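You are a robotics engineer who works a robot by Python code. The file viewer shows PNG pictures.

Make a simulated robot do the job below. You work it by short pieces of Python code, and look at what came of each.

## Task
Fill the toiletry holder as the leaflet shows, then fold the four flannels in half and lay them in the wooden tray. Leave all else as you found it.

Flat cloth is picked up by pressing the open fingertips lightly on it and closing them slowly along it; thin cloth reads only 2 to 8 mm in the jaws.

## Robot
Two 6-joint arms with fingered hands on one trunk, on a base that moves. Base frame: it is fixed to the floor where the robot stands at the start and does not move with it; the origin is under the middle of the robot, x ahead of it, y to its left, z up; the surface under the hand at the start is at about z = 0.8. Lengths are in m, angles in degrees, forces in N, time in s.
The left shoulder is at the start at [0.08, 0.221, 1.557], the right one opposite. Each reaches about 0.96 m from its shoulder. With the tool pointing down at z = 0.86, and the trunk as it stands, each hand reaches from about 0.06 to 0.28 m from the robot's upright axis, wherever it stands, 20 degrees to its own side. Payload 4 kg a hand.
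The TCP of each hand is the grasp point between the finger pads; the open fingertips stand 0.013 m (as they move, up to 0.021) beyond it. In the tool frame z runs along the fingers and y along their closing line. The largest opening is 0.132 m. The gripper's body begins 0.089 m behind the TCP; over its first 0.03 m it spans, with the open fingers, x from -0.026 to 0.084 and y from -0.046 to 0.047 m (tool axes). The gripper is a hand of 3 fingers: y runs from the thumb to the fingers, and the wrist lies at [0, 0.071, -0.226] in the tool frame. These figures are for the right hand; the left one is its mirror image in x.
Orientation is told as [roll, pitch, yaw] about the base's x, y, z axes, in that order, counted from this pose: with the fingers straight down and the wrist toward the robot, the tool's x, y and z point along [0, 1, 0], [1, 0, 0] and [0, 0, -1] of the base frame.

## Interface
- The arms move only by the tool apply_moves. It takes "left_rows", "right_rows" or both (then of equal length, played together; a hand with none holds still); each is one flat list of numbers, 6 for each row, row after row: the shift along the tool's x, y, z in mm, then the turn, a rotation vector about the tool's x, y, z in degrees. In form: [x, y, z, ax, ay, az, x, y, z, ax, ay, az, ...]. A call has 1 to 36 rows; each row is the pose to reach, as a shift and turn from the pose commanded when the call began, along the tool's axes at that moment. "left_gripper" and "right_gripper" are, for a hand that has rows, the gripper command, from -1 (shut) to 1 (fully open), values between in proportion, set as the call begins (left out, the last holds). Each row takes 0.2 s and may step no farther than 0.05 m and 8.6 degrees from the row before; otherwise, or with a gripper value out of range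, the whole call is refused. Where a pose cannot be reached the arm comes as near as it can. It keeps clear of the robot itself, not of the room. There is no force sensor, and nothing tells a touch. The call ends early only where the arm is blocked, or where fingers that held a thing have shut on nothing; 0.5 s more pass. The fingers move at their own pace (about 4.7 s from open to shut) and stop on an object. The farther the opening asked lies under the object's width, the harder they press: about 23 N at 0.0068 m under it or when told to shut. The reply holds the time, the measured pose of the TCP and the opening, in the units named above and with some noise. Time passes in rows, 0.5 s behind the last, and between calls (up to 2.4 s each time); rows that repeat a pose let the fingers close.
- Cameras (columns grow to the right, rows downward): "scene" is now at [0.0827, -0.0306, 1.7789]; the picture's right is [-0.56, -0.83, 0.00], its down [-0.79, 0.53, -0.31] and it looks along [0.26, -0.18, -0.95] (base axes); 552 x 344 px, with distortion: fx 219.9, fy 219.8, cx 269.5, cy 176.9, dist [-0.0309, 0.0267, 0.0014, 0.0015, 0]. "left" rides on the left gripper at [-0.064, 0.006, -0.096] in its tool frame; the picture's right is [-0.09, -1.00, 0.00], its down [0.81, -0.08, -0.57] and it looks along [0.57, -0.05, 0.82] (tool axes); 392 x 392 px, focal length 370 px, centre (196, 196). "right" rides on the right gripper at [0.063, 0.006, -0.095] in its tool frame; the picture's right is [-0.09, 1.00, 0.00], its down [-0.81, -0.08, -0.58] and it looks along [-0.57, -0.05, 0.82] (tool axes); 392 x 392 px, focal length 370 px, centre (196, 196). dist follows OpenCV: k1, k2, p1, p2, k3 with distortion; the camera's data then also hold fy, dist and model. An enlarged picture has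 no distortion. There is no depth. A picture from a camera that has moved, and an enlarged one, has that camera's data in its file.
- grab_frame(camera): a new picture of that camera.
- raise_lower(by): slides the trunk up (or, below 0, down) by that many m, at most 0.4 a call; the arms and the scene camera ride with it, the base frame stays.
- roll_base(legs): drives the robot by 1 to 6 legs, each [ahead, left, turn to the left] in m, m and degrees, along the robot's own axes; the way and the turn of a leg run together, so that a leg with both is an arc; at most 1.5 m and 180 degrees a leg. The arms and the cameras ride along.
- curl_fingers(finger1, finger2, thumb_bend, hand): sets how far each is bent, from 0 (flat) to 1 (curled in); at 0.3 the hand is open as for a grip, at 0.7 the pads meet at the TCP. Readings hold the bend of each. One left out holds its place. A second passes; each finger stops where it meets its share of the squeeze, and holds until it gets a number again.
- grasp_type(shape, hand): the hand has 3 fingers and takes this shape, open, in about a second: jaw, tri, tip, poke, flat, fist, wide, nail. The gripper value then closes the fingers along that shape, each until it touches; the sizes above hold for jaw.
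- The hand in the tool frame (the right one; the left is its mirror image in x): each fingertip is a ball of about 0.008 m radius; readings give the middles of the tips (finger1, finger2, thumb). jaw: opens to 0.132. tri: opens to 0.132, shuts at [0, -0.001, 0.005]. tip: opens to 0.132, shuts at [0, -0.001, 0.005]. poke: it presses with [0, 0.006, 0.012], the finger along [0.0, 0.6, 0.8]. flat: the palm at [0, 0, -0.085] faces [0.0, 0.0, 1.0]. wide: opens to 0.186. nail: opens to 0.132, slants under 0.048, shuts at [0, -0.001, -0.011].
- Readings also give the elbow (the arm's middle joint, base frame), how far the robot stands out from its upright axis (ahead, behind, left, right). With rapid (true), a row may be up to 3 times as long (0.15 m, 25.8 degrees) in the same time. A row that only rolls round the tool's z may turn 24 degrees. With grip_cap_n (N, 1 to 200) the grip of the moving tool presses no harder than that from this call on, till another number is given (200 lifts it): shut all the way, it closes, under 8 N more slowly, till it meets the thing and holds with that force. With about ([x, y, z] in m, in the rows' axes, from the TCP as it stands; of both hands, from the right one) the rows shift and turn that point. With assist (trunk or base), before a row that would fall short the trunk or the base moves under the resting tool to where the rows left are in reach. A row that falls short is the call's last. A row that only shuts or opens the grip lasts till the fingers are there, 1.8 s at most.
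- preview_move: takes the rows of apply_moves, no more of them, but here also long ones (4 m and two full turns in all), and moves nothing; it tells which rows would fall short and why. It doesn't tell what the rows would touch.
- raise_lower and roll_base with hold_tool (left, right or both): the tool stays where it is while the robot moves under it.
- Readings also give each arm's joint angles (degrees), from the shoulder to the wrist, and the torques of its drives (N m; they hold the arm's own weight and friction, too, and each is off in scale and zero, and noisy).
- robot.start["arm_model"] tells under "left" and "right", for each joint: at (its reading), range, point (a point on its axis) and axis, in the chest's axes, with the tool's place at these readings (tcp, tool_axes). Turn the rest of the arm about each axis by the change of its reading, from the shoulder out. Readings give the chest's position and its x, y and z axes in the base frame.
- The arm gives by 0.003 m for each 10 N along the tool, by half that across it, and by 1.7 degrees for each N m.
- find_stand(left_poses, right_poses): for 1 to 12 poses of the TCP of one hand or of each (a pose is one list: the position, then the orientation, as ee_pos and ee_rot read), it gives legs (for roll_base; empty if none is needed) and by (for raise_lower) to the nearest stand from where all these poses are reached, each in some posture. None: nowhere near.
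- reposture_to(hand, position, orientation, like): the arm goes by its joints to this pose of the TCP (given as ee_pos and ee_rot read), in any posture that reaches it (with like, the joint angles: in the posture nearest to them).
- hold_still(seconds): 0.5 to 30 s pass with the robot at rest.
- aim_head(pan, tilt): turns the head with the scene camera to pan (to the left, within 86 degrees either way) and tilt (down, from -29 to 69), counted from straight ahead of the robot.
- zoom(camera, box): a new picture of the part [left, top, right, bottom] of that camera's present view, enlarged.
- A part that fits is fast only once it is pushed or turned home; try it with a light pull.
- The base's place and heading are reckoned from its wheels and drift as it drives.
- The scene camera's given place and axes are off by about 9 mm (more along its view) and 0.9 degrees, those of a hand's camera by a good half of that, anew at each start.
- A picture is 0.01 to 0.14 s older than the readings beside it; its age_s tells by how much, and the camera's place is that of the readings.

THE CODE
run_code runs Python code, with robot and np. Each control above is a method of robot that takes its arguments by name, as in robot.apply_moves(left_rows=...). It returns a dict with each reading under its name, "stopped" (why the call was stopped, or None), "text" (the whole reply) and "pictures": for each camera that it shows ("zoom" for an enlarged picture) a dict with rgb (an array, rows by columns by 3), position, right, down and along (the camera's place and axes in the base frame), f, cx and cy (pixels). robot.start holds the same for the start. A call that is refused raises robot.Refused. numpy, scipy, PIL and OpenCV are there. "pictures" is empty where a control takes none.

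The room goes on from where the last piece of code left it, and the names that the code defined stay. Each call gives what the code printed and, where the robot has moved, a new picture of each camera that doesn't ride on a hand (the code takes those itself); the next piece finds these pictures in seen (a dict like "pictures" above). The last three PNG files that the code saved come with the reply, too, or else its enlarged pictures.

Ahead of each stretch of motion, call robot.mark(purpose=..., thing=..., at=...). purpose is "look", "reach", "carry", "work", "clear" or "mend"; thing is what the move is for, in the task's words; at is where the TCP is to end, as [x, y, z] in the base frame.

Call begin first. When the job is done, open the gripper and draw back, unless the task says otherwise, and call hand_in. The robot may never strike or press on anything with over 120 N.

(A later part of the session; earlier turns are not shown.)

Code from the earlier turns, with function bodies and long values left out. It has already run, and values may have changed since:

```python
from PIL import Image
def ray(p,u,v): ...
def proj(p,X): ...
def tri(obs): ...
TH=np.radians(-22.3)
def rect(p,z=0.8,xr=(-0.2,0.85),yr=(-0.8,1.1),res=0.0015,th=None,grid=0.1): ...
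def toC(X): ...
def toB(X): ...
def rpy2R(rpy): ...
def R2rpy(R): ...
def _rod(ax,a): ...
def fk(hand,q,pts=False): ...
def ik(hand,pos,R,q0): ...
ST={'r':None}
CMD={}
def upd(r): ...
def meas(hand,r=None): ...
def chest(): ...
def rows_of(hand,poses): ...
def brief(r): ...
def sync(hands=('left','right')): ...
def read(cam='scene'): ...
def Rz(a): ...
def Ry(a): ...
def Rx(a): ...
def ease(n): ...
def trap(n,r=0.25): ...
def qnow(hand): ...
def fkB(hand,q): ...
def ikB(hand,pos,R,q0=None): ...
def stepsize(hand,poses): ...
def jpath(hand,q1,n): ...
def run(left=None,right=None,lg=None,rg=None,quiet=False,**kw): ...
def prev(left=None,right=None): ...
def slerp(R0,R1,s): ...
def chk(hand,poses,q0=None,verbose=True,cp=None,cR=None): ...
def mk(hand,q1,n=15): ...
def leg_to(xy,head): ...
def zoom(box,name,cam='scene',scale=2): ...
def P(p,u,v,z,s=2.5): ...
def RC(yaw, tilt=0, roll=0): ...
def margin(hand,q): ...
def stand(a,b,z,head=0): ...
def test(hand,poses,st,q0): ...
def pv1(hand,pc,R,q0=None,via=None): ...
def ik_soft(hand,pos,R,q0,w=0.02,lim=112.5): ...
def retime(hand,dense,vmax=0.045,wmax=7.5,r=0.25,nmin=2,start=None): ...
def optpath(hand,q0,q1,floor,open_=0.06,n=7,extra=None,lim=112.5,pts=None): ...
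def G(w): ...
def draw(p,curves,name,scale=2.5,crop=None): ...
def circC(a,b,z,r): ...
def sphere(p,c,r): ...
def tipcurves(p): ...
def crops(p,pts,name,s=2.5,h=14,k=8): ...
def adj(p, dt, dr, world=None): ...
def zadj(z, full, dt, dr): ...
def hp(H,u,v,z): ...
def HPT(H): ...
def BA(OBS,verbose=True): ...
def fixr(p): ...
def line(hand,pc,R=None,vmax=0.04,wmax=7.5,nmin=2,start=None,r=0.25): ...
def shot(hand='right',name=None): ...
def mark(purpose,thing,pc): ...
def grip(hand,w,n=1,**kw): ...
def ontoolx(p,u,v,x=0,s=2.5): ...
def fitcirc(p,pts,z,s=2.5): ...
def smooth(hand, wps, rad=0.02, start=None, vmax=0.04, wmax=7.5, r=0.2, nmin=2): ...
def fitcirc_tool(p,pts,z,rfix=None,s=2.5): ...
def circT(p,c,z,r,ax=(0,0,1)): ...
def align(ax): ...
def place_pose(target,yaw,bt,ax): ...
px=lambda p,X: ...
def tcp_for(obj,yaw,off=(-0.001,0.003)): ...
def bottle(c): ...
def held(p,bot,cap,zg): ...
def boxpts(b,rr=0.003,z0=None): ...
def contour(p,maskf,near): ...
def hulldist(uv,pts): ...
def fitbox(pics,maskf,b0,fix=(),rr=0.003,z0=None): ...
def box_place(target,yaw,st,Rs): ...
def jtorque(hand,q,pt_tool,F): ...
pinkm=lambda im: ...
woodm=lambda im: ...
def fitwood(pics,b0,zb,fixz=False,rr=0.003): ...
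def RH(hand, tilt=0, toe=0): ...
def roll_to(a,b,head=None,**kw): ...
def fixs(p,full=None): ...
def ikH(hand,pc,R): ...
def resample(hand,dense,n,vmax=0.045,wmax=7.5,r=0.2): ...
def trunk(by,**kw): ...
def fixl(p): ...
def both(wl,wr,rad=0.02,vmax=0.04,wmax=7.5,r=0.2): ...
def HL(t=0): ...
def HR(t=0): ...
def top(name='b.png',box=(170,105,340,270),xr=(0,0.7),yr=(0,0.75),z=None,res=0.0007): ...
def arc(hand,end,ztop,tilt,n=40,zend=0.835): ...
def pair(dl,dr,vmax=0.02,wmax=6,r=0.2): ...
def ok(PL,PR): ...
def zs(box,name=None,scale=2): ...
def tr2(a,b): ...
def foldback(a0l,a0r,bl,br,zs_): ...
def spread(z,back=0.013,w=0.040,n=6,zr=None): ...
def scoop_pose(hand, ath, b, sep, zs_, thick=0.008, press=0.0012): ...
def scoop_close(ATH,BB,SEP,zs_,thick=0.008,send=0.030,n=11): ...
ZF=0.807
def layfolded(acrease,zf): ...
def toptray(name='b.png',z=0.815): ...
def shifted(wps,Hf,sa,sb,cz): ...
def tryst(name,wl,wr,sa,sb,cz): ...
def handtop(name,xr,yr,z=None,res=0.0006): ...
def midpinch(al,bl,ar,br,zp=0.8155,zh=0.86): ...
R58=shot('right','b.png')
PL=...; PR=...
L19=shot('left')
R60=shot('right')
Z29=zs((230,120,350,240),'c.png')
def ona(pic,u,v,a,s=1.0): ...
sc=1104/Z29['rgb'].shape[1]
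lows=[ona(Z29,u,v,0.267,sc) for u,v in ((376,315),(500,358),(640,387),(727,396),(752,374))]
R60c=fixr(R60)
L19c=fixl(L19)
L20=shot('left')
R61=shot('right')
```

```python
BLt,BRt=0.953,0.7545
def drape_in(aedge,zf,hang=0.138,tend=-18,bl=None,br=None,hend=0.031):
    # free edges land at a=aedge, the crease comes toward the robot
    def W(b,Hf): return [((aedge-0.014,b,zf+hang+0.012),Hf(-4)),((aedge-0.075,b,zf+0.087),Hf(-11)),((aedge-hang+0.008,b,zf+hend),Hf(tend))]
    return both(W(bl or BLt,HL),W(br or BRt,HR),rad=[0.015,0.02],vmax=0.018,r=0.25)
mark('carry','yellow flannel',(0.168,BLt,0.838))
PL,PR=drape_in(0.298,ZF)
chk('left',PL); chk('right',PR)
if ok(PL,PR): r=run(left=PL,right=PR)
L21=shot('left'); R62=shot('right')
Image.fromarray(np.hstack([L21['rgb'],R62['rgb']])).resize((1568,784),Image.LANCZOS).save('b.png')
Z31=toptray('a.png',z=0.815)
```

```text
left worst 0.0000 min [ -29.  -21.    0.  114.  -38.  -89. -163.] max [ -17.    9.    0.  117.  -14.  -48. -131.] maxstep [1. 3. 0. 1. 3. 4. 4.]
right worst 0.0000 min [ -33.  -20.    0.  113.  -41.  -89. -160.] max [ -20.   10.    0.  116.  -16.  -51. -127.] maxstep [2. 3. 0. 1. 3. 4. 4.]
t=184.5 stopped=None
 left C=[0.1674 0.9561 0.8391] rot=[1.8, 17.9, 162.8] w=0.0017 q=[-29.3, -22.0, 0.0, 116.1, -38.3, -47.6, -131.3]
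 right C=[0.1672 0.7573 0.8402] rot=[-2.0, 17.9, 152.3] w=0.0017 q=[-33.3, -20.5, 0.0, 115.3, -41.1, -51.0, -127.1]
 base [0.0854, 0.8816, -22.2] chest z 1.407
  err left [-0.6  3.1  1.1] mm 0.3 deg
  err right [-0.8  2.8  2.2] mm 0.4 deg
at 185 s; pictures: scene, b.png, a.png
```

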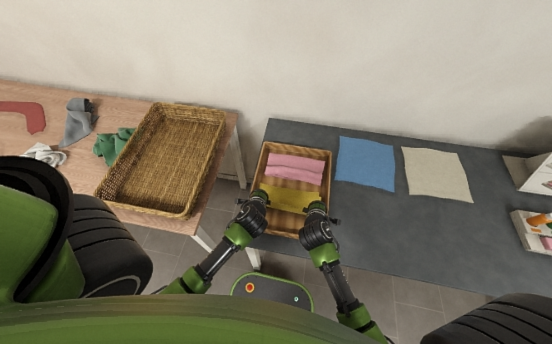

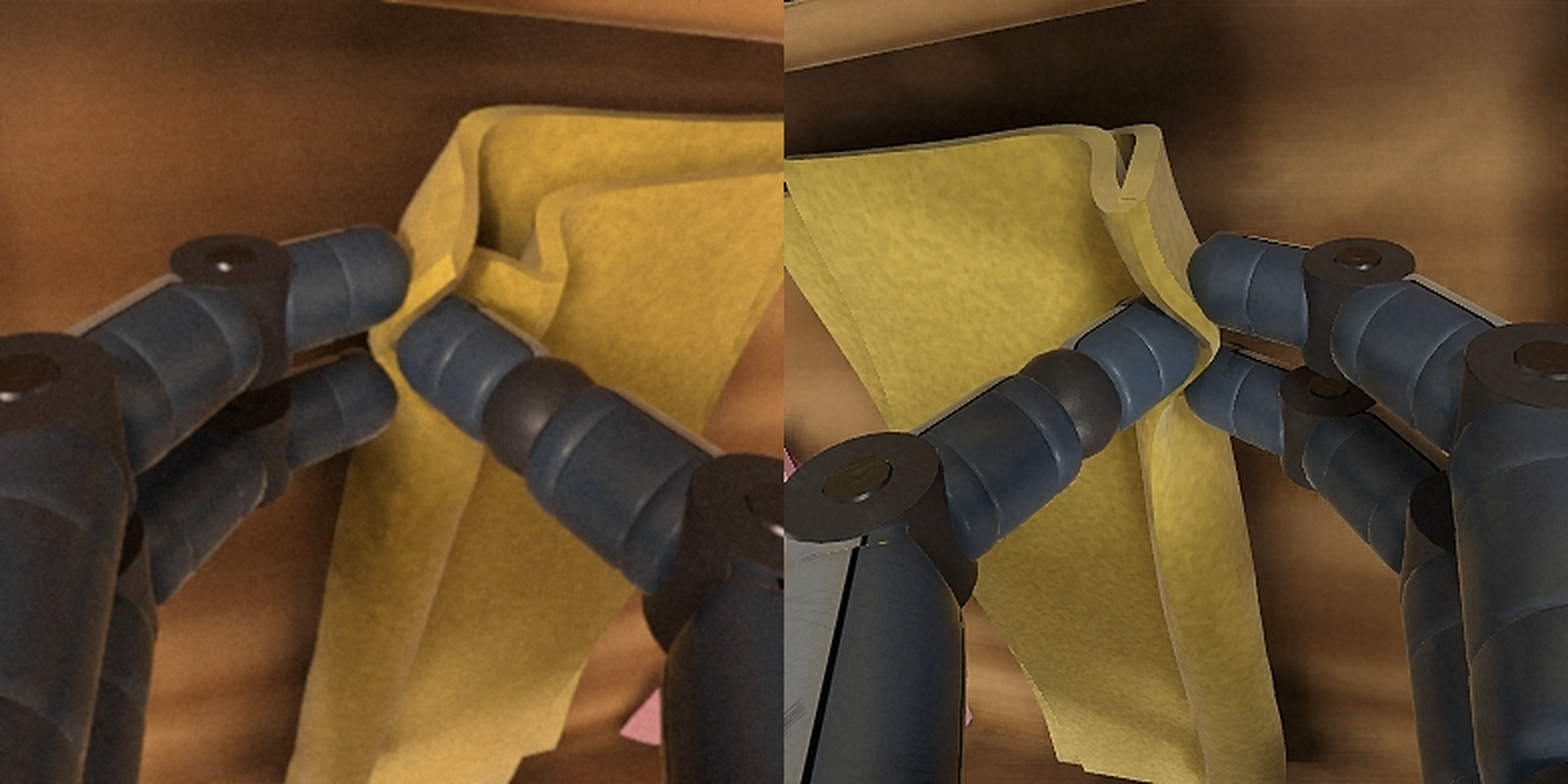

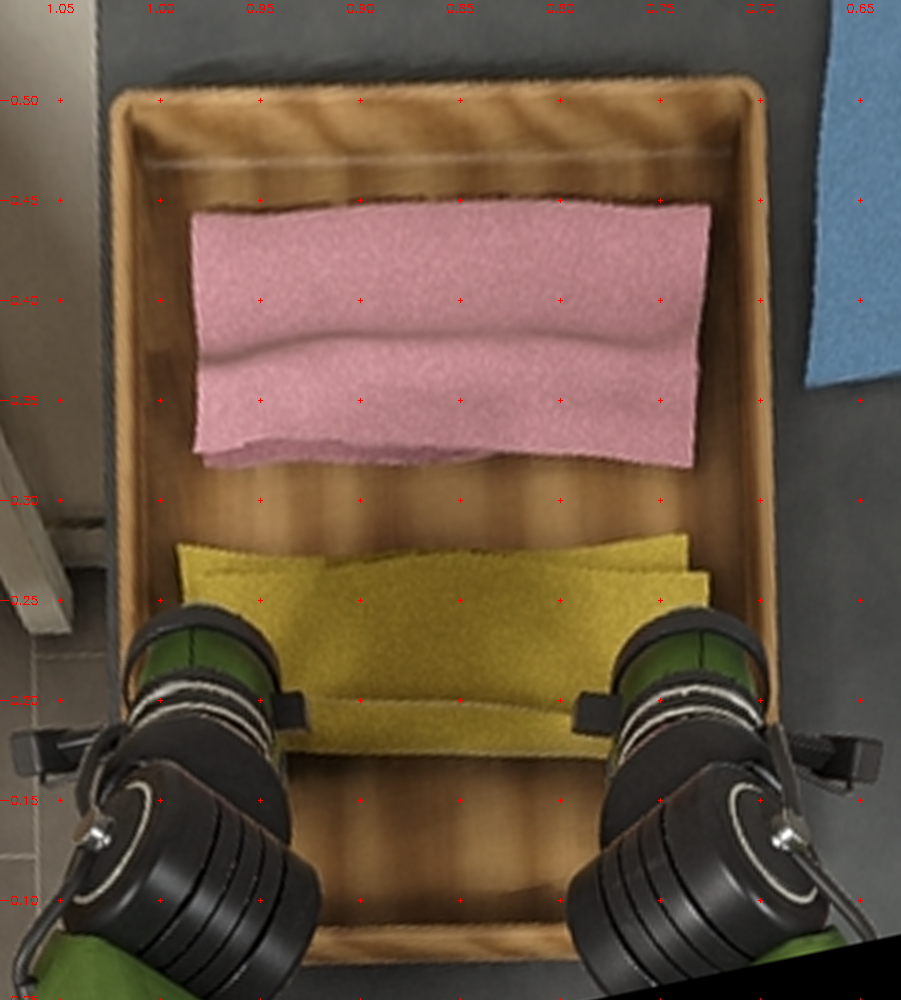

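```python
R62c=fixr(R62)
def tool_pt(pic,u,v,x,s=2):
    o,d=ray(pic,(u+.5)/s-.5,(v+.5)/s-.5); p_,R_=pic['pose']; o=R_.T@(np.array(o)-p_); d=R_.T@np.array(d)
    return (o+d*(x-o[0])/d[0]).round(4)
R62c['pose']=R62['pose']
print('tip',tool_pt(R62c,444,268,0.012),'distal',tool_pt(R62c,574,258,0.021),'middle',tool_pt(R62c,756,355,0.022))
R58c=fixr(R58); R58c['pose']=R58['pose']
print('open: tip',tool_pt(R58c,720,320,0.012,2.5),'distal',tool_pt(R58c,892,318,0.021,2.5))
Image.fromarray(rect(Z31,z=0.846,xr=(0.0,0.55),yr=(0.63,1.08),res=0.0006,grid=0.05)).save('a.png')
```

```text
tip [0.012  0.0079 0.0041] distal [ 0.021   0.0254 -0.0149] middle [ 0.022   0.0387 -0.0434]
open: tip [0.012  0.0299 0.0045] distal [ 0.021   0.0435 -0.0172]
at 185 s; pictures: a.png
```

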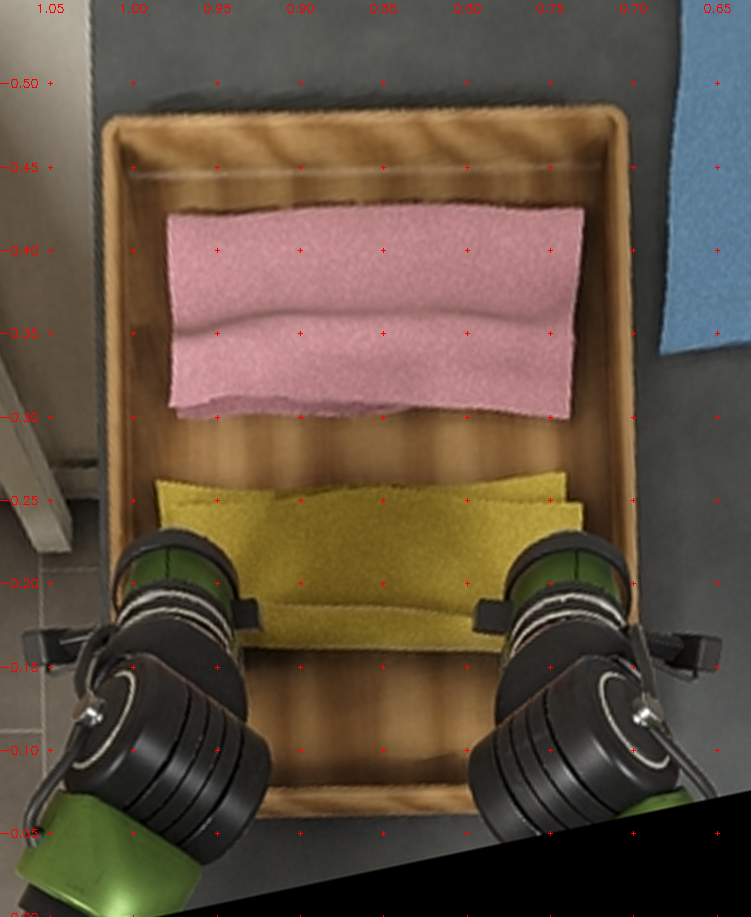

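```python
def letgo_in(a0,zf,bl=None,br=None,w=0.04,zup=0.885,aup=None):
    bl=bl or BLt; br=br or BRt
    PL,PR=both([((a0,bl,zf+0.023),HL(-22))],[((a0,br,zf+0.022),HR(-22))],vmax=0.007,r=0.0)
    r=run(left=PL,right=PR,quiet=True)
    if r['stopped']: return r
    mark('clear',THING,(aup or a0+0.005,bl,zup))
    seq=[(0.000,0.000,-22),(-0.001,0.001,-22),(-0.003,0.003,-22),(-0.005,0.005,-21),(-0.007,0.008,-20),(-0.008,0.012,-19),(-0.009,0.018,-17)]
    P_={}
    for h,b_,Hf in (('left',bl,HL),('right',br,HR)):
        P_[h]=[(toB((a0+da,b_,zf+0.023+dz_)),Hf(t_)) for da,dz_,t_ in seq]
        P_[h]+=smooth(h,[((a0-0.008,b_,zup-0.015),Hf(-10)),((aup or a0+0.005,b_,zup),Hf(0))],rad=0.01,start=P_[h][-1],vmax=0.014,r=0.1)
    return run(left=P_['left'],right=P_['right'],lg=G(w),rg=G(w))
THING='yellow flannel'
r=letgo_in(0.157,ZF)
L22=shot('left'); R63=shot('right')
Image.fromarray(np.hstack([L22['rgb'],R63['rgb']])).resize((1568,784),Image.LANCZOS).save('b.png')
Z32=toptray('a.png',z=0.815)
```

```text
code9:5: RuntimeWarning: divide by zero encountered in divide
  t=np.linspace(0,1,401); v=np.minimum(1,np.minimum(t,1-t)/r); c=np.r_[0,np.cumsum((v[1:]+v[:-1])/2)]; c/=c[-1]
code9:5: RuntimeWarning: invalid value encountered in divide
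  t=np.linspace(0,1,401); v=np.minimum(1,np.minimum(t,1-t)/r); c=np.r_[0,np.cumsum((v[1:]+v[:-1])/2)]; c/=c[-1]
numpy/linalg/_linalg.py:2431: RuntimeWarning: invalid value encountered in det
  r = _umath_linalg.det(a, signature=signature)
Traceback (most recent call last):
  File "code120", line 14, in <module>
    r=letgo_in(0.157,ZF)
  File "code120", line 4, in letgo_in
    r=run(left=PL,right=PR,quiet=True)
  File "code9", line 23, in run
    for h in P: a[h+'_rows']=rows_of(h,P[h][i:i+36])
                             ~~~~~~~^^^^^^^^^^^^^^^^
  File "code7", line 21, in rows_of
    out+=list(R0.T@(np.array(p)-p0)*1000)+list(Rot.from_matrix(R0.T@R).as_rotvec(degrees=True))
                                               ~~~~~~~~~~~~~~~^^^^^^^^
numpy.linalg.LinAlgError: SVD did not converge
at 185 s; pictures: none, as the robot has not moved
```

```python
def letgo_in(a0,zf,bl=None,br=None,w=0.04,zup=0.885,aup=None,lower=True):
    bl=bl or BLt; br=br or BRt
    if lower:
        PL,PR=both([((a0,bl,zf+0.023),HL(-22))],[((a0,br,zf+0.022),HR(-22))],vmax=0.007,r=0.1)
        r=run(left=PL,right=PR,quiet=True)
        if r['stopped']: return r
    mark('clear',THING,(aup or a0+0.005,bl,zup))
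    seq=[(0.000,0.000,-22),(-0.001,0.001,-22),(-0.003,0.003,-22),(-0.005,0.005,-21),(-0.007,0.008,-20),(-0.008,0.012,-19),(-0.009,0.018,-17)]
    P_={}
    for h,b_,Hf in (('left',bl,HL),('right',br,HR)):
        P_[h]=[(toB((a0+da,b_,zf+0.023+dz_)),Hf(t_)) for da,dz_,t_ in seq]
        P_[h]+=smooth(h,[((a0-0.008,b_,zup-0.015),Hf(-10)),((aup or a0+0.005,b_,zup),Hf(0))],rad=0.01,start=P_[h][-1],vmax=0.014,r=0.1)
    return run(left=P_['left'],right=P_['right'],lg=G(w),rg=G(w))
print(toC(CMD['left'][0]),toC(CMD['right'][0]))
r=letgo_in(0.157,ZF)
L22=shot('left'); R63=shot('right')
Image.fromarray(np.hstack([L22['rgb'],R63['rgb']])).resize((1568,784),Image.LANCZOS).save('b.png')
Z32=toptray('a.png',z=0.815)
```

```text
[0.168 0.953 0.838] [0.168  0.7545 0.838 ]
t=189.1 stopped=None
 left C=[0.1616 0.9563 0.8867] rot=[0.1, -0.2, 162.2] w=0.0409 q=[-23.5, -12.2, 0.0, 122.0, -18.2, -74.1, -152.7]
 right C=[0.1607 0.7568 0.887 ] rot=[-0.3, -0.1, 152.9] w=0.0395 q=[-26.9, -11.1, 0.0, 121.1, -20.3, -75.4, -149.0]
 base [0.0854, 0.8816, -22.2] chest z 1.407
  err left [-0.4  3.3  1.7] mm 0.5 deg
  err right [-1.3  2.3  2. ] mm 0.4 deg
at 189 s; pictures: scene, b.png, a.png
```

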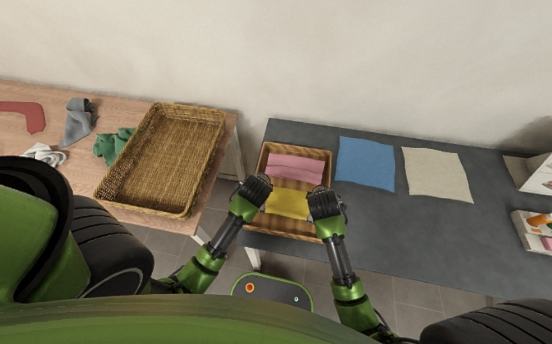

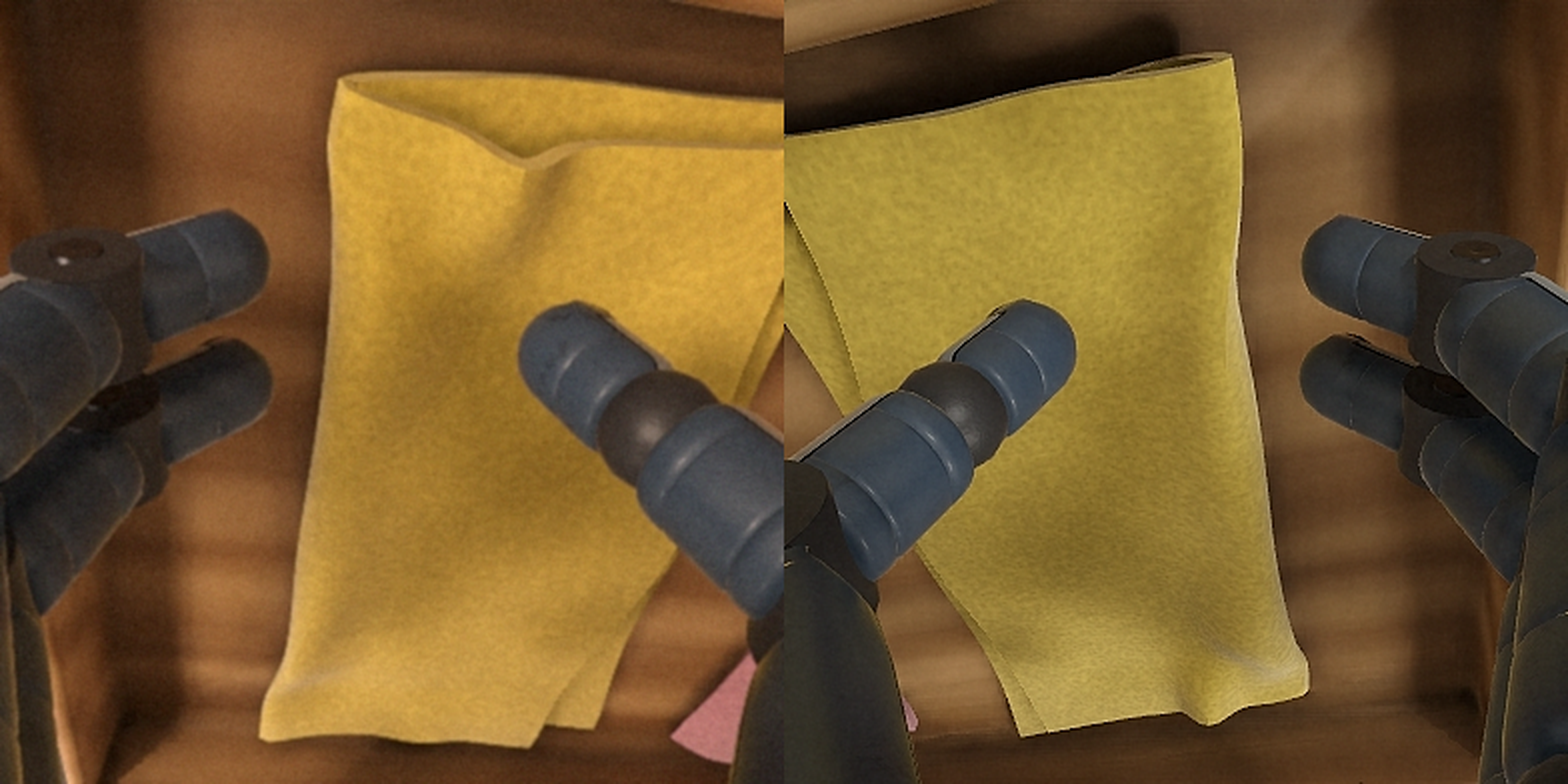

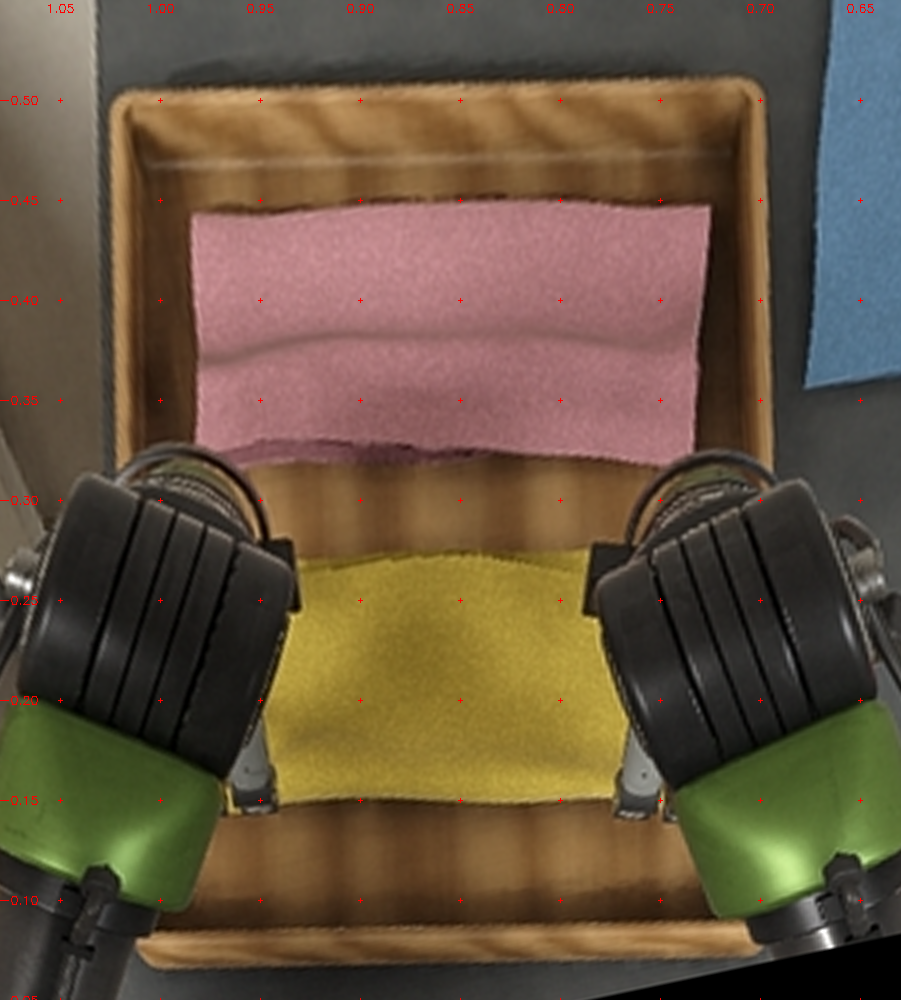

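```python
handtop('a.png',(0.09,0.34),(0.68,1.03),z=0.814,res=0.00045);
```

```text
at 189 s; pictures: a.png
```

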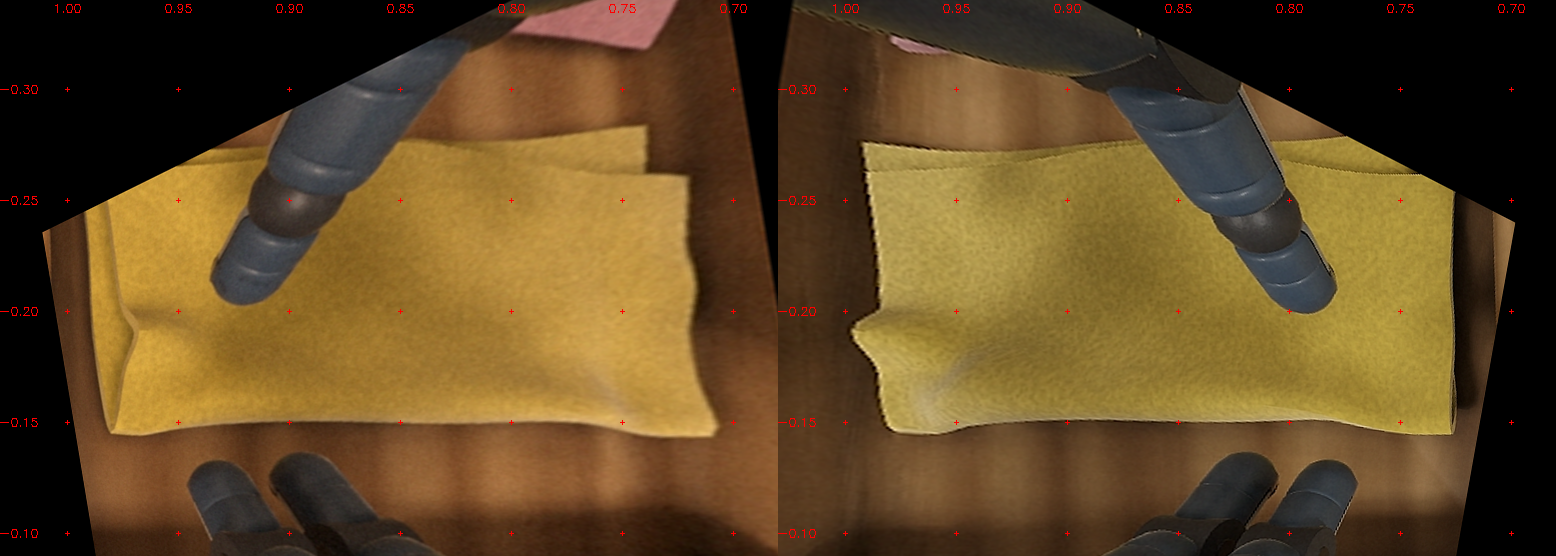

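```python
L22c=fixl(L22); R63c=fixr(R63)
def zpx(pic,a,b,z):
    return proj(pic,np.array([toB((a,b,z))]))[0]
u=zpx(Z31,0.283,0.7365,0.815); v=zpx(Z31,0.278,0.992,0.815); w_=zpx(Z31,0.2635,0.7255,0.815)
print('bottom right',tr2((Z31,u[0],u[1],1),(L22c,600,728,2)))
print('bottom left',tr2((Z31,v[0],v[1],1),(R63c,238,736,2)))
print('top right',tr2((Z31,w_[0],w_[1],1),(L22c,531,747,2)))
print('crease right',tr2((L22c,262,738,2),(R63c,447,56,2)),'crease left',tr2((L22c,340,78,2),(R63c,524,692,2)))
print('pucker',tr2((L22c,525,165,2),(R63c,428,722,2)))
```

```text
bottom right (array([0.2871, 0.7359, 0.8105]), np.float64(0.0016))
bottom left (array([0.2768, 0.9921, 0.8143]), np.float64(0.0014))
top right (array([0.2611, 0.7257, 0.817 ]), np.float64(0.0013))
crease right (array([0.1454, 0.7252, 0.8228]), np.float64(0.0002)) crease left (array([0.1458, 0.9804, 0.8132]), np.float64(0.0003))
pucker (array([0.1873, 0.9724, 0.8276]), np.float64(0.0009))
at 189 s; pictures: none, as the robot has not moved
```

```python
mark('work','yellow flannel',(0.234,0.953,0.8265))
PL,PR=both([((0.221,0.945,0.845),HL(1)),((0.221,0.945,0.8265),HL(1))],[((0.220,0.763,0.845),HR(1)),((0.220,0.763,0.8258),HR(1))],rad=0.012,vmax=0.022)
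def stroke(hand,start,d,n=5):
    p_,R_=start; c=toC(p_); return [(toB((c[0]+d[0]*s_,c[1]+d[1]*s_,c[2])),R_) for s_ in [0]+list(np.linspace(0,1,n+1)[1:])+[1]]
PL+=stroke('left',PL[-1],(0.013,0.008)); PR+=stroke('right',PR[-1],(0.020,0.010))
r=run(left=PL,right=PR)
mark('clear','yellow flannel',(0.38,0.948,0.895))
cl=toC(CMD['left'][0]); cr=toC(CMD['right'][0])
PL,PR=both([((cl[0],cl[1],0.875),HL(1)),((0.38,0.948,0.895),HL(1))],[((cr[0],cr[1],0.875),HR(1)),((0.38,0.750,0.895),HR(1))],rad=0.025,vmax=0.035)
if not r['stopped'] and ok(PL,PR): r=run(left=PL,right=PR)
Z33=toptray('a.png',z=0.815)
```

```text
t=192.0 stopped=None
 left C=[0.2334 0.9558 0.8274] rot=[0.1, -1.2, 162.6] w=0.0391 q=[-18.9, -2.7, 0.0, 103.1, -16.1, -64.7, -154.1]
 right C=[0.2392 0.7757 0.8285] rot=[0.0, -0.9, 152.9] w=0.0401 q=[-24.0, 0.0, 0.0, 100.3, -19.5, -66.0, -148.6]
 base [0.0854, 0.8816, -22.2] chest z 1.407
  err left [-0.6  2.8  0.9] mm 0.3 deg
  err right [-0.8  2.7  2.7] mm 0.2 deg
t=194.0 stopped=None
 left C=[0.3791 0.9503 0.896 ] rot=[0.0, -1.2, 162.6] w=0.0410 q=[-14.2, 20.1, 0.0, 85.7, -12.6, -68.8, -160.4]
 right C=[0.3793 0.7526 0.8976] rot=[0.0, -0.9, 152.9] w=0.0403 q=[-15.1, 20.2, 0.0, 85.7, -13.4, -68.9, -159.3]
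 base [0.0854, 0.8817, -22.2] chest z 1.407
  err left [-0.9  2.3  1. ] mm 0.2 deg
  err right [-0.7  2.6  2.6] mm 0.2 deg
at 194 s; pictures: scene, a.png
```

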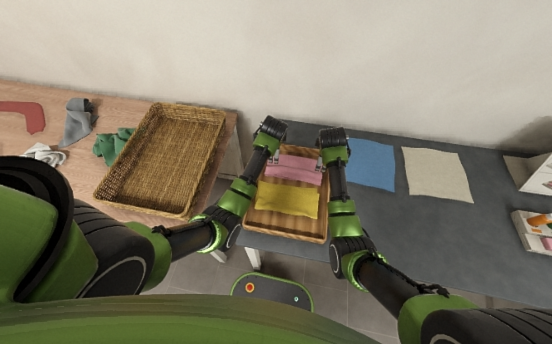

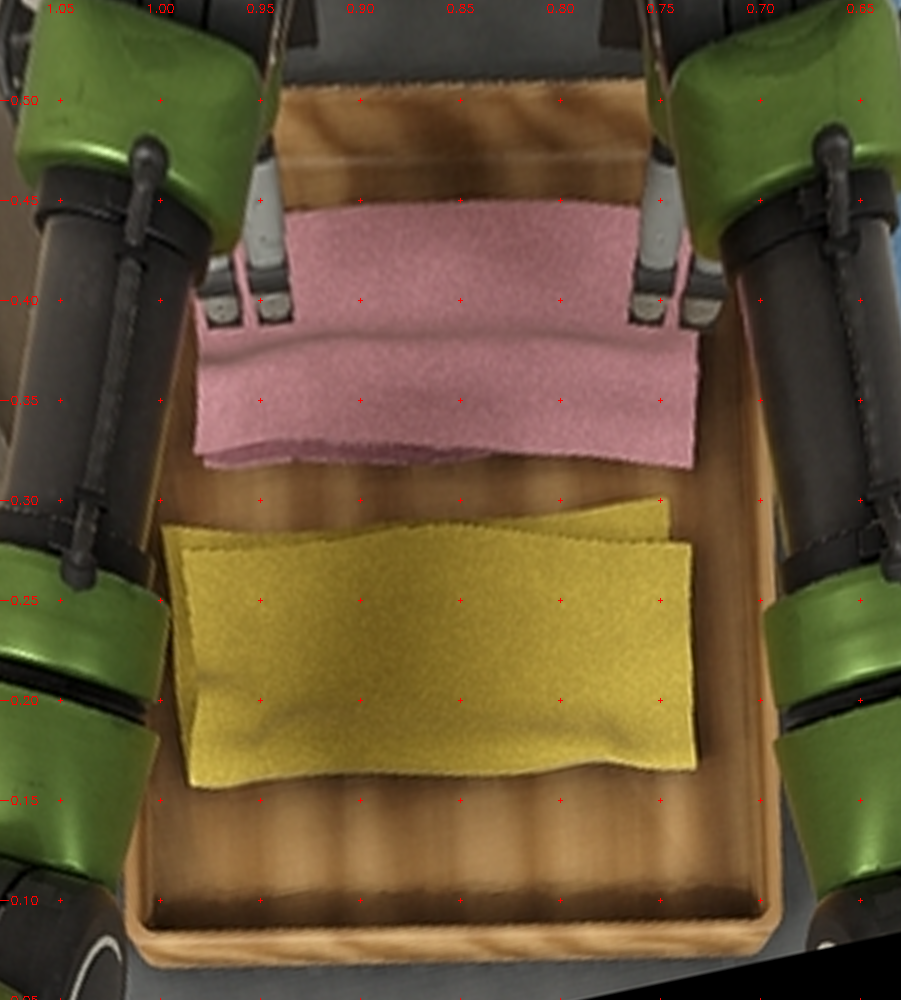

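```python
THING='blue flannel'
mark('reach',THING,(0.49,0.635,0.8155))
r=roll_to(-0.255,0.528)
if not r['stopped']: r=trunk(-0.04)
Z34=top('a.png',box=(225,105,345,225),xr=(0.28,0.70),yr=(0.32,0.75),res=0.0005)
handtop('b.png',(0.30,0.60),(0.36,0.72));
```

```text
base C [-0.2572  0.5231] -22.1 None
t=197.4 stopped=None
 left C=[0.3818 0.6287 0.856 ] rot=[0.0, -1.1, 162.7] w=0.0410 q=[-14.1, 20.1, 0.0, 85.6, -12.6, -68.7, -160.4]
 right C=[0.3816 0.431  0.8579] rot=[0.0, -0.9, 153.0] w=0.0403 q=[-15.2, 20.2, 0.0, 85.8, -13.4, -69.0, -159.3]
 base [-0.0397, 0.5811, -22.1] chest z 1.367
at 197 s; pictures: scene, a.png, b.png
```

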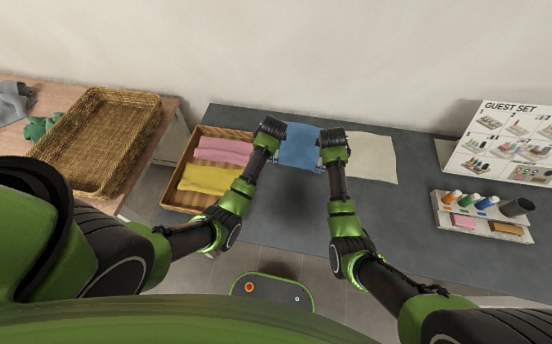

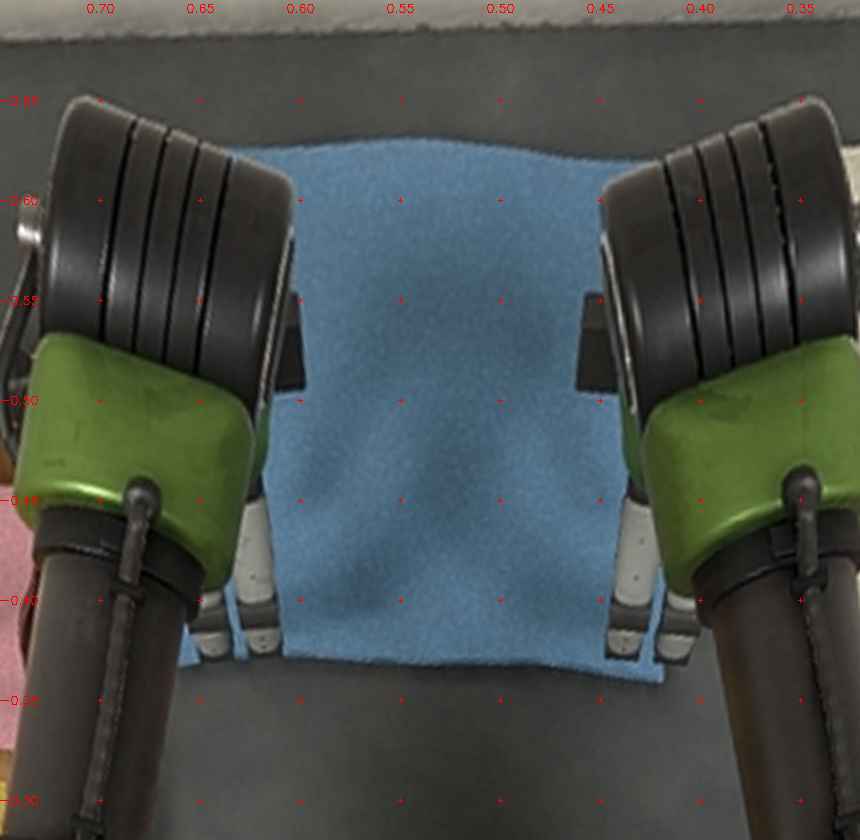

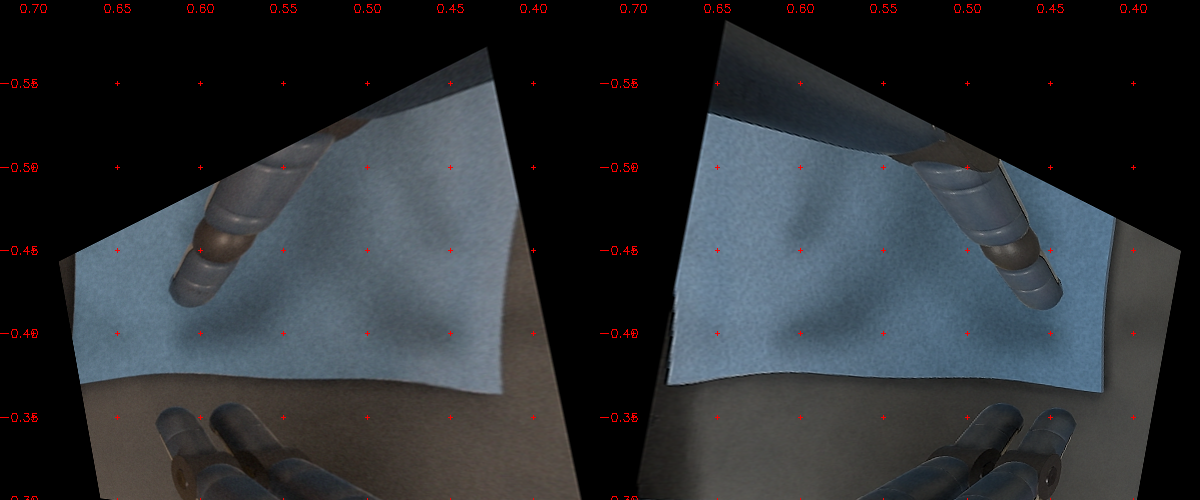

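```python
def midreach(al,bl,ar,br,zl=0.8150,zr=0.8137,zh=0.852):
    PL,PR=both([((al,bl,zh),HL(1)),((al,bl,zl),HL(1))],[((ar,br,zh),HR(0.5)),((ar,br,zr),HR(0.5))],rad=0.022,vmax=0.028,r=0.25)
    chk('left',PL); chk('right',PR)
    if not ok(PL,PR): return None
    return run(left=PL,right=PR,lg=G(0.048),rg=G(0.048))
def thumbclose(n=11):
    P_={}
    for h in ('left','right'):
        c=toC(CMD[h][0]); w0=ST['r'][h+'_gripper_width']
        P_[h]=[(toB((c[0]-min(w0-0.003,0.028*(0.2*(i+1)+0.05))/2,c[1],c[2])),CMD[h][1]) for i in range(n)]
    r=run(left=P_['left'],right=P_['right'],lg=-1,rg=-1); print(r['left_fingertips'],r['right_fingertips']); return r
mark('reach',THING,(0.498,0.640,0.815))
r=midreach(0.4985,0.639,0.493,0.439)
print(r['left_fingertips'],r['right_fingertips'])
L23=shot('left'); R64=shot('right')
Image.fromarray(np.hstack([L23['rgb'],R64['rgb']])).resize((1568,784),Image.LANCZOS).save('b.png')
Z35=top('a.png',box=(225,105,345,225),xr=(0.28,0.70),yr=(0.32,0.75),res=0.0005)
```

```text
left worst 0.0000 min [ -14.   22.    0.   40.  -13.  -67. -161.] max [ -11.   43.    0.   82.  -12.  -46. -159.] maxstep [ 1.  6.  0. 11.  1.  6.  1.]
right worst 0.0000 min [ -15.   22.    0.   40.  -16.  -68. -159.] max [ -13.   43.    0.   82.  -14.  -46. -154.] maxstep [ 0.  5.  0. 11.  1.  6.  2.]
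t=199.5 stopped=None
 left C=[0.4981 0.6389 0.8168] rot=[0.0, -1.0, 162.7] w=0.0477 q=[-10.7, 41.9, 0.0, 43.0, -13.1, -47.5, -159.0]
 right C=[0.4925 0.44   0.8174] rot=[-0.1, -0.4, 153.1] w=0.0479 q=[-13.2, 40.9, 0.0, 44.8, -15.3, -48.3, -155.5]
 base [-0.0398, 0.5811, -22.1] chest z 1.368
  err left [-0.4 -0.1  1.8] mm 0.1 deg
  err right [-0.5  1.   3.7] mm 0.4 deg
[[-0.0124, 0.0326, 0.0054], [0.012, 0.032, 0.0043], [-0.0004, -0.0313, 0.0041]] [[0.0121, 0.0321, 0.004], [-0.0117, 0.0318, 0.0046], [0.0002, -0.0331, 0.0039]]
at 200 s; pictures: scene, b.png, a.png
```

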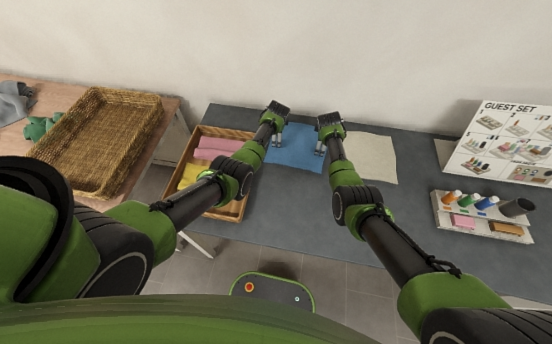

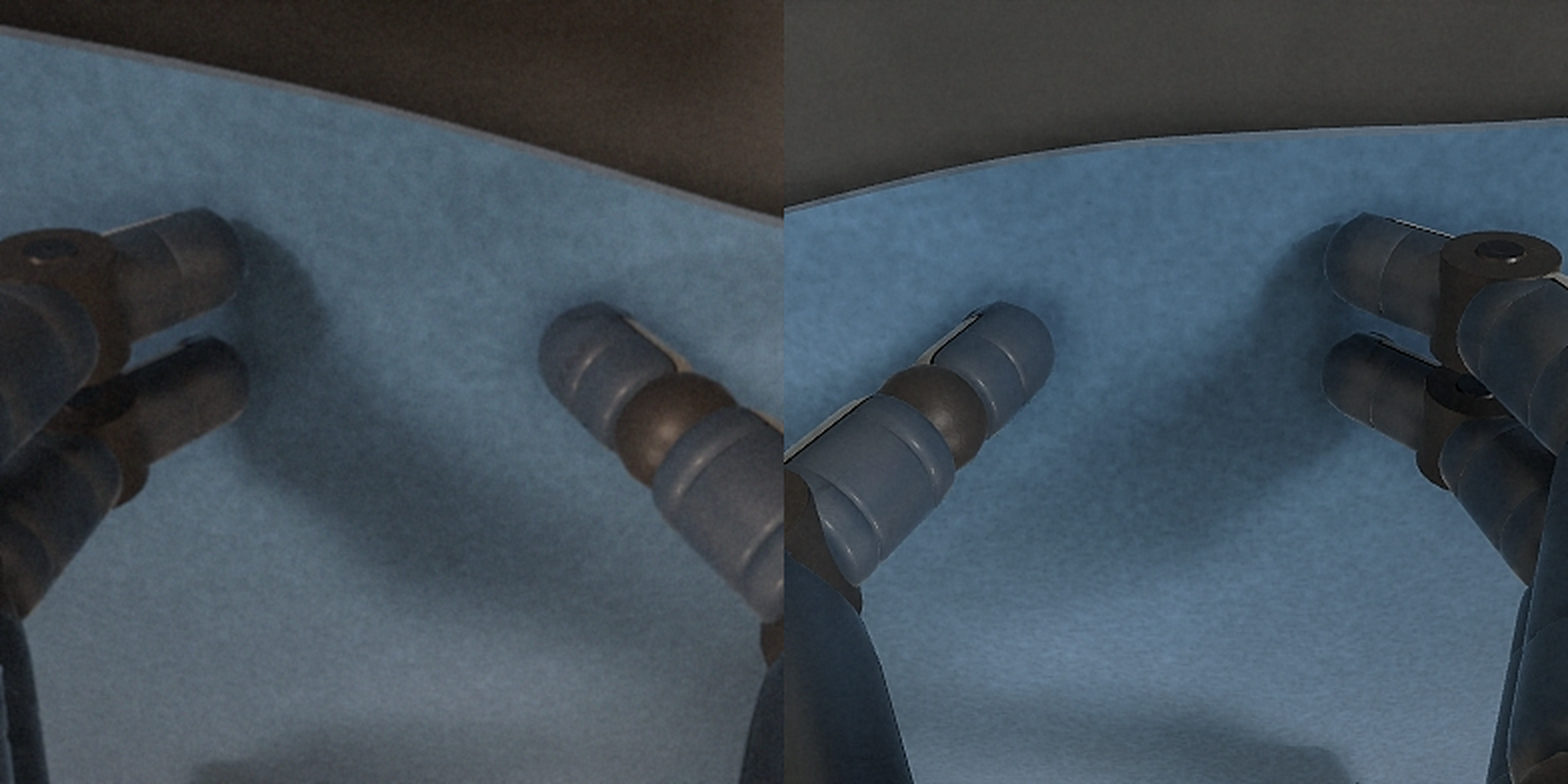

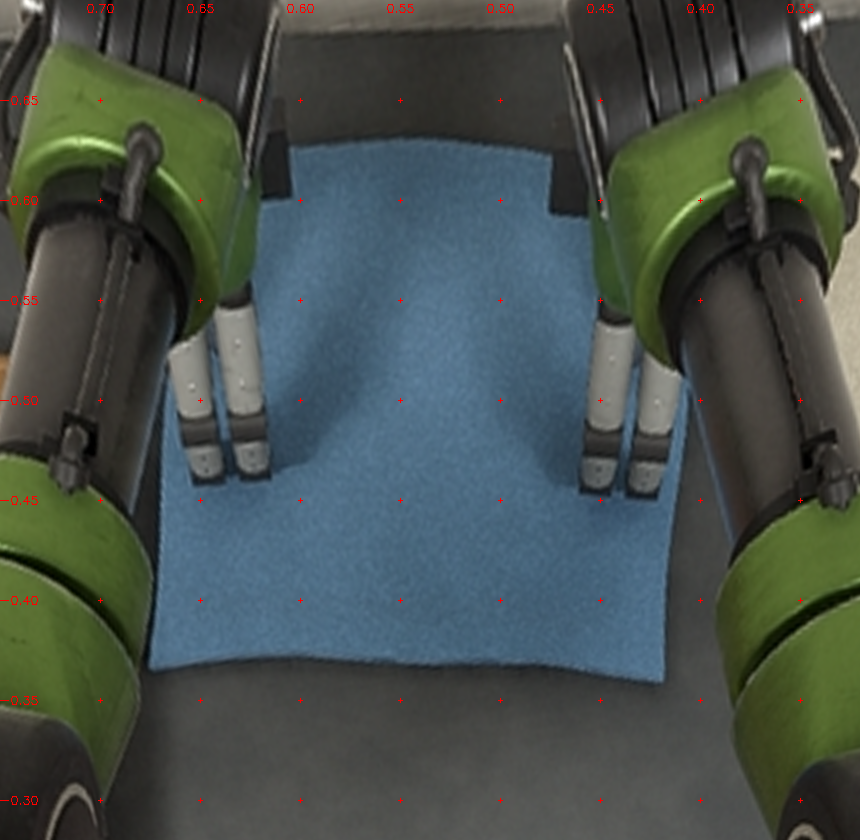

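```python
r=thumbclose()
L24=shot('left'); R65=shot('right')
Image.fromarray(np.hstack([L24['rgb'],R65['rgb']])).resize((1568,784),Image.LANCZOS).save('b.png')
Z36=top('a.png',box=(225,105,345,225),xr=(0.28,0.70),yr=(0.32,0.75),res=0.0005)
```

```text
t=202.3 stopped=None
 left C=[0.4752 0.6382 0.8153] rot=[0.1, -1.1, 162.7] w=0.0118 q=[-11.1, 36.3, 0.0, 52.7, -12.5, -51.7, -159.7]
 right C=[0.4695 0.4403 0.8171] rot=[-0.2, -0.6, 153.0] w=0.0000 q=[-13.7, 35.6, 0.0, 54.2, -14.6, -52.6, -156.3]
 base [-0.0398, 0.5812, -22.1] chest z 1.367
  err left [-1.  -0.8  0.3] mm 0.2 deg
  err right [-1.   1.3  3.4] mm 0.4 deg
[[-0.0115, -0.003, 0.0023], [0.0121, -0.0039, 0.0017], [0.0008, -0.0215, 0.0004]] [[0.012, 0.0046, 0.006], [-0.0123, 0.0048, 0.0062], [-0.0006, -0.0113, 0.0042]]
at 203 s; pictures: scene, b.png, a.png
```

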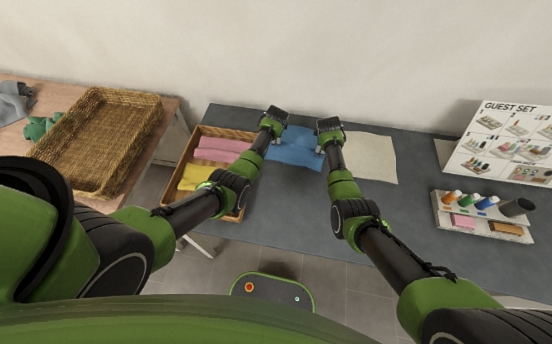

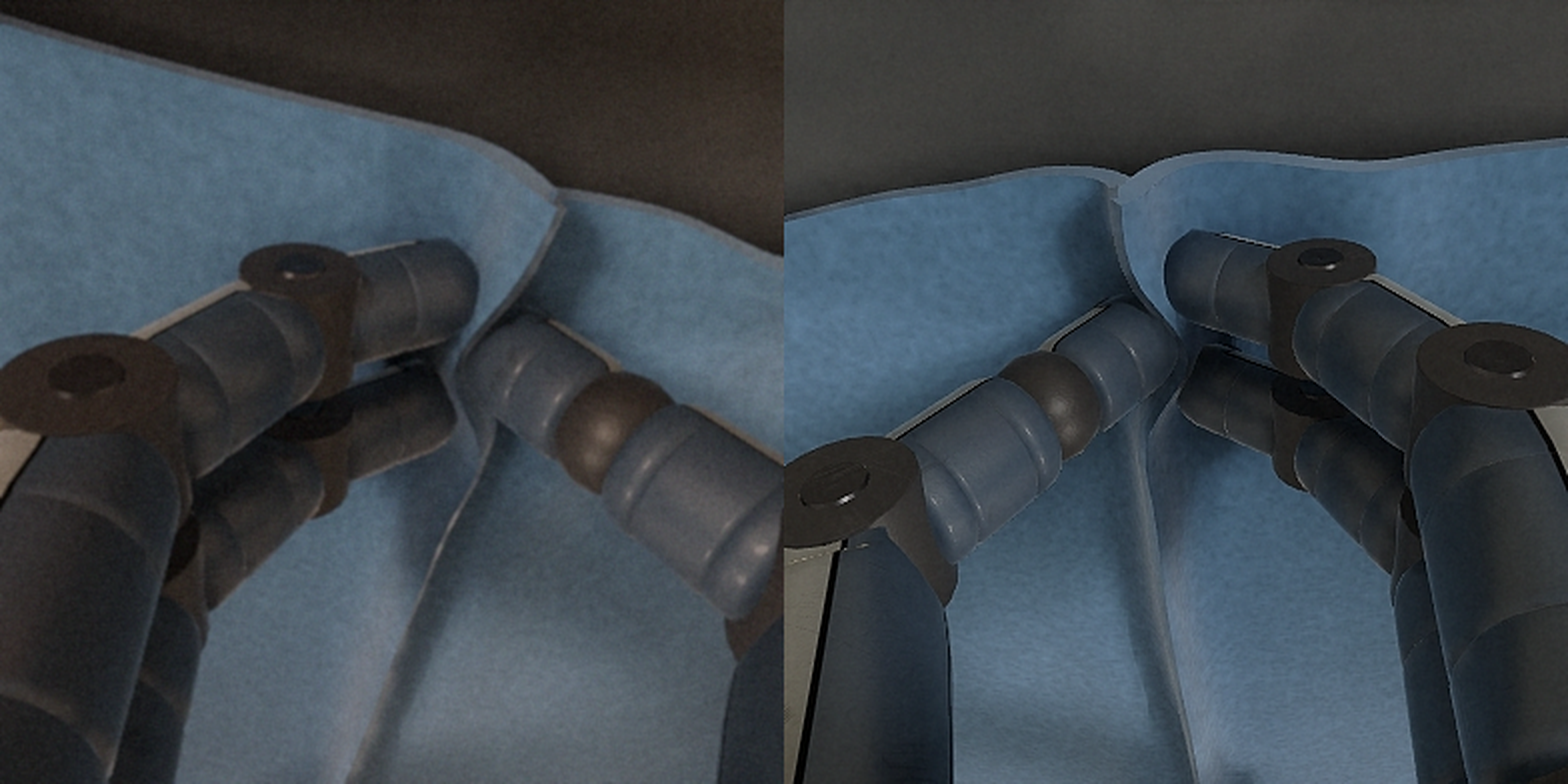

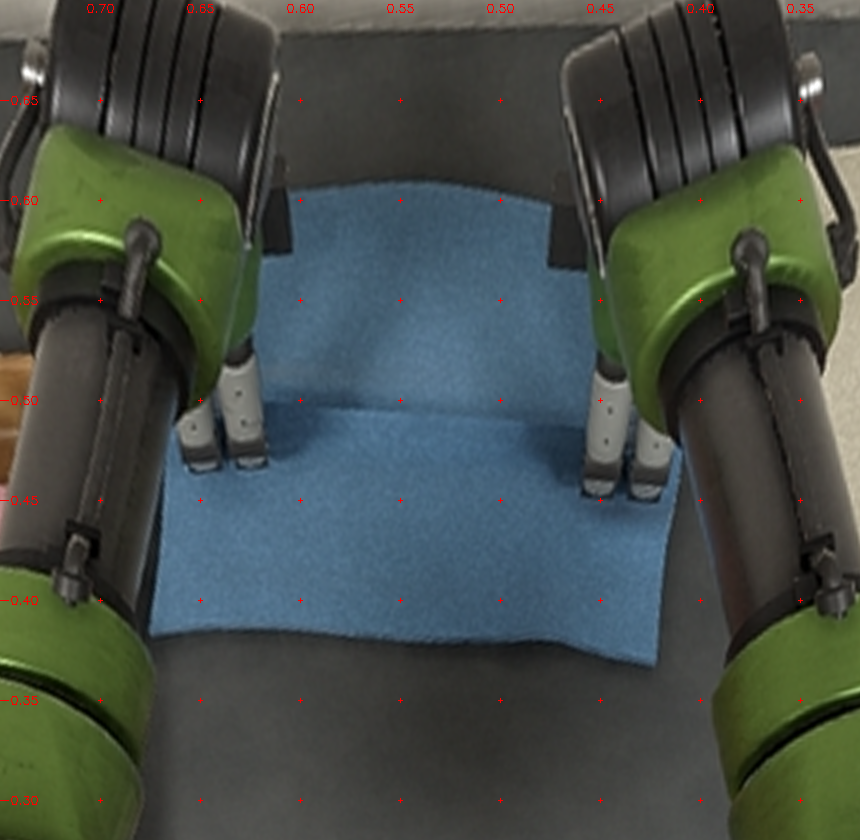

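```python
mark('work',THING,(0.43,0.638,1.0))
PL,PR=both([((0.475,0.639,0.835),HL(0.5)),((0.470,0.639,0.965),HL(0)),((0.43,0.639,1.003),HL(0))],
           [((0.471,0.439,0.835),HR(0.3)),((0.469,0.439,0.965),HR(0)),((0.43,0.439,1.003),HR(0))],rad=[0.005,0.03],vmax=0.02,r=0.3)
if ok(PL,PR): r=run(left=PL,right=PR); print(r['left_fingertips'],r['right_fingertips'])
L25=shot('left'); R66=shot('right')
Image.fromarray(np.hstack([L25['rgb'],R66['rgb']])).resize((1568,784),Image.LANCZOS).save('b.png')
Z37=zs((250,105,345,175),'c.png')
```

```text
t=206.1 stopped=None
 left C=[0.4293 0.6378 1.0022] rot=[0.2, -0.3, 162.4] w=0.0084 q=[-12.1, 33.2, 0.0, 90.0, -10.4, -84.5, -166.1]
 right C=[0.4288 0.4399 1.0044] rot=[-0.5, -0.2, 153.1] w=0.0002 q=[-14.7, 33.9, 0.0, 89.2, -12.1, -84.7, -163.4]
 base [-0.0397, 0.5811, -22.1] chest z 1.368
  err left [-0.7 -1.2 -0.8] mm 0.5 deg
  err right [-1.2  0.9  1.4] mm 0.7 deg
[[-0.0117, -0.0049, 0.0018], [0.0123, -0.0046, 0.0026], [0.0, -0.0201, 0.0023]] [[0.0121, 0.0041, 0.0056], [-0.0117, 0.0041, 0.0055], [-0.0005, -0.0096, 0.0026]]
at 208 s; pictures: scene, b.png, c.png
```

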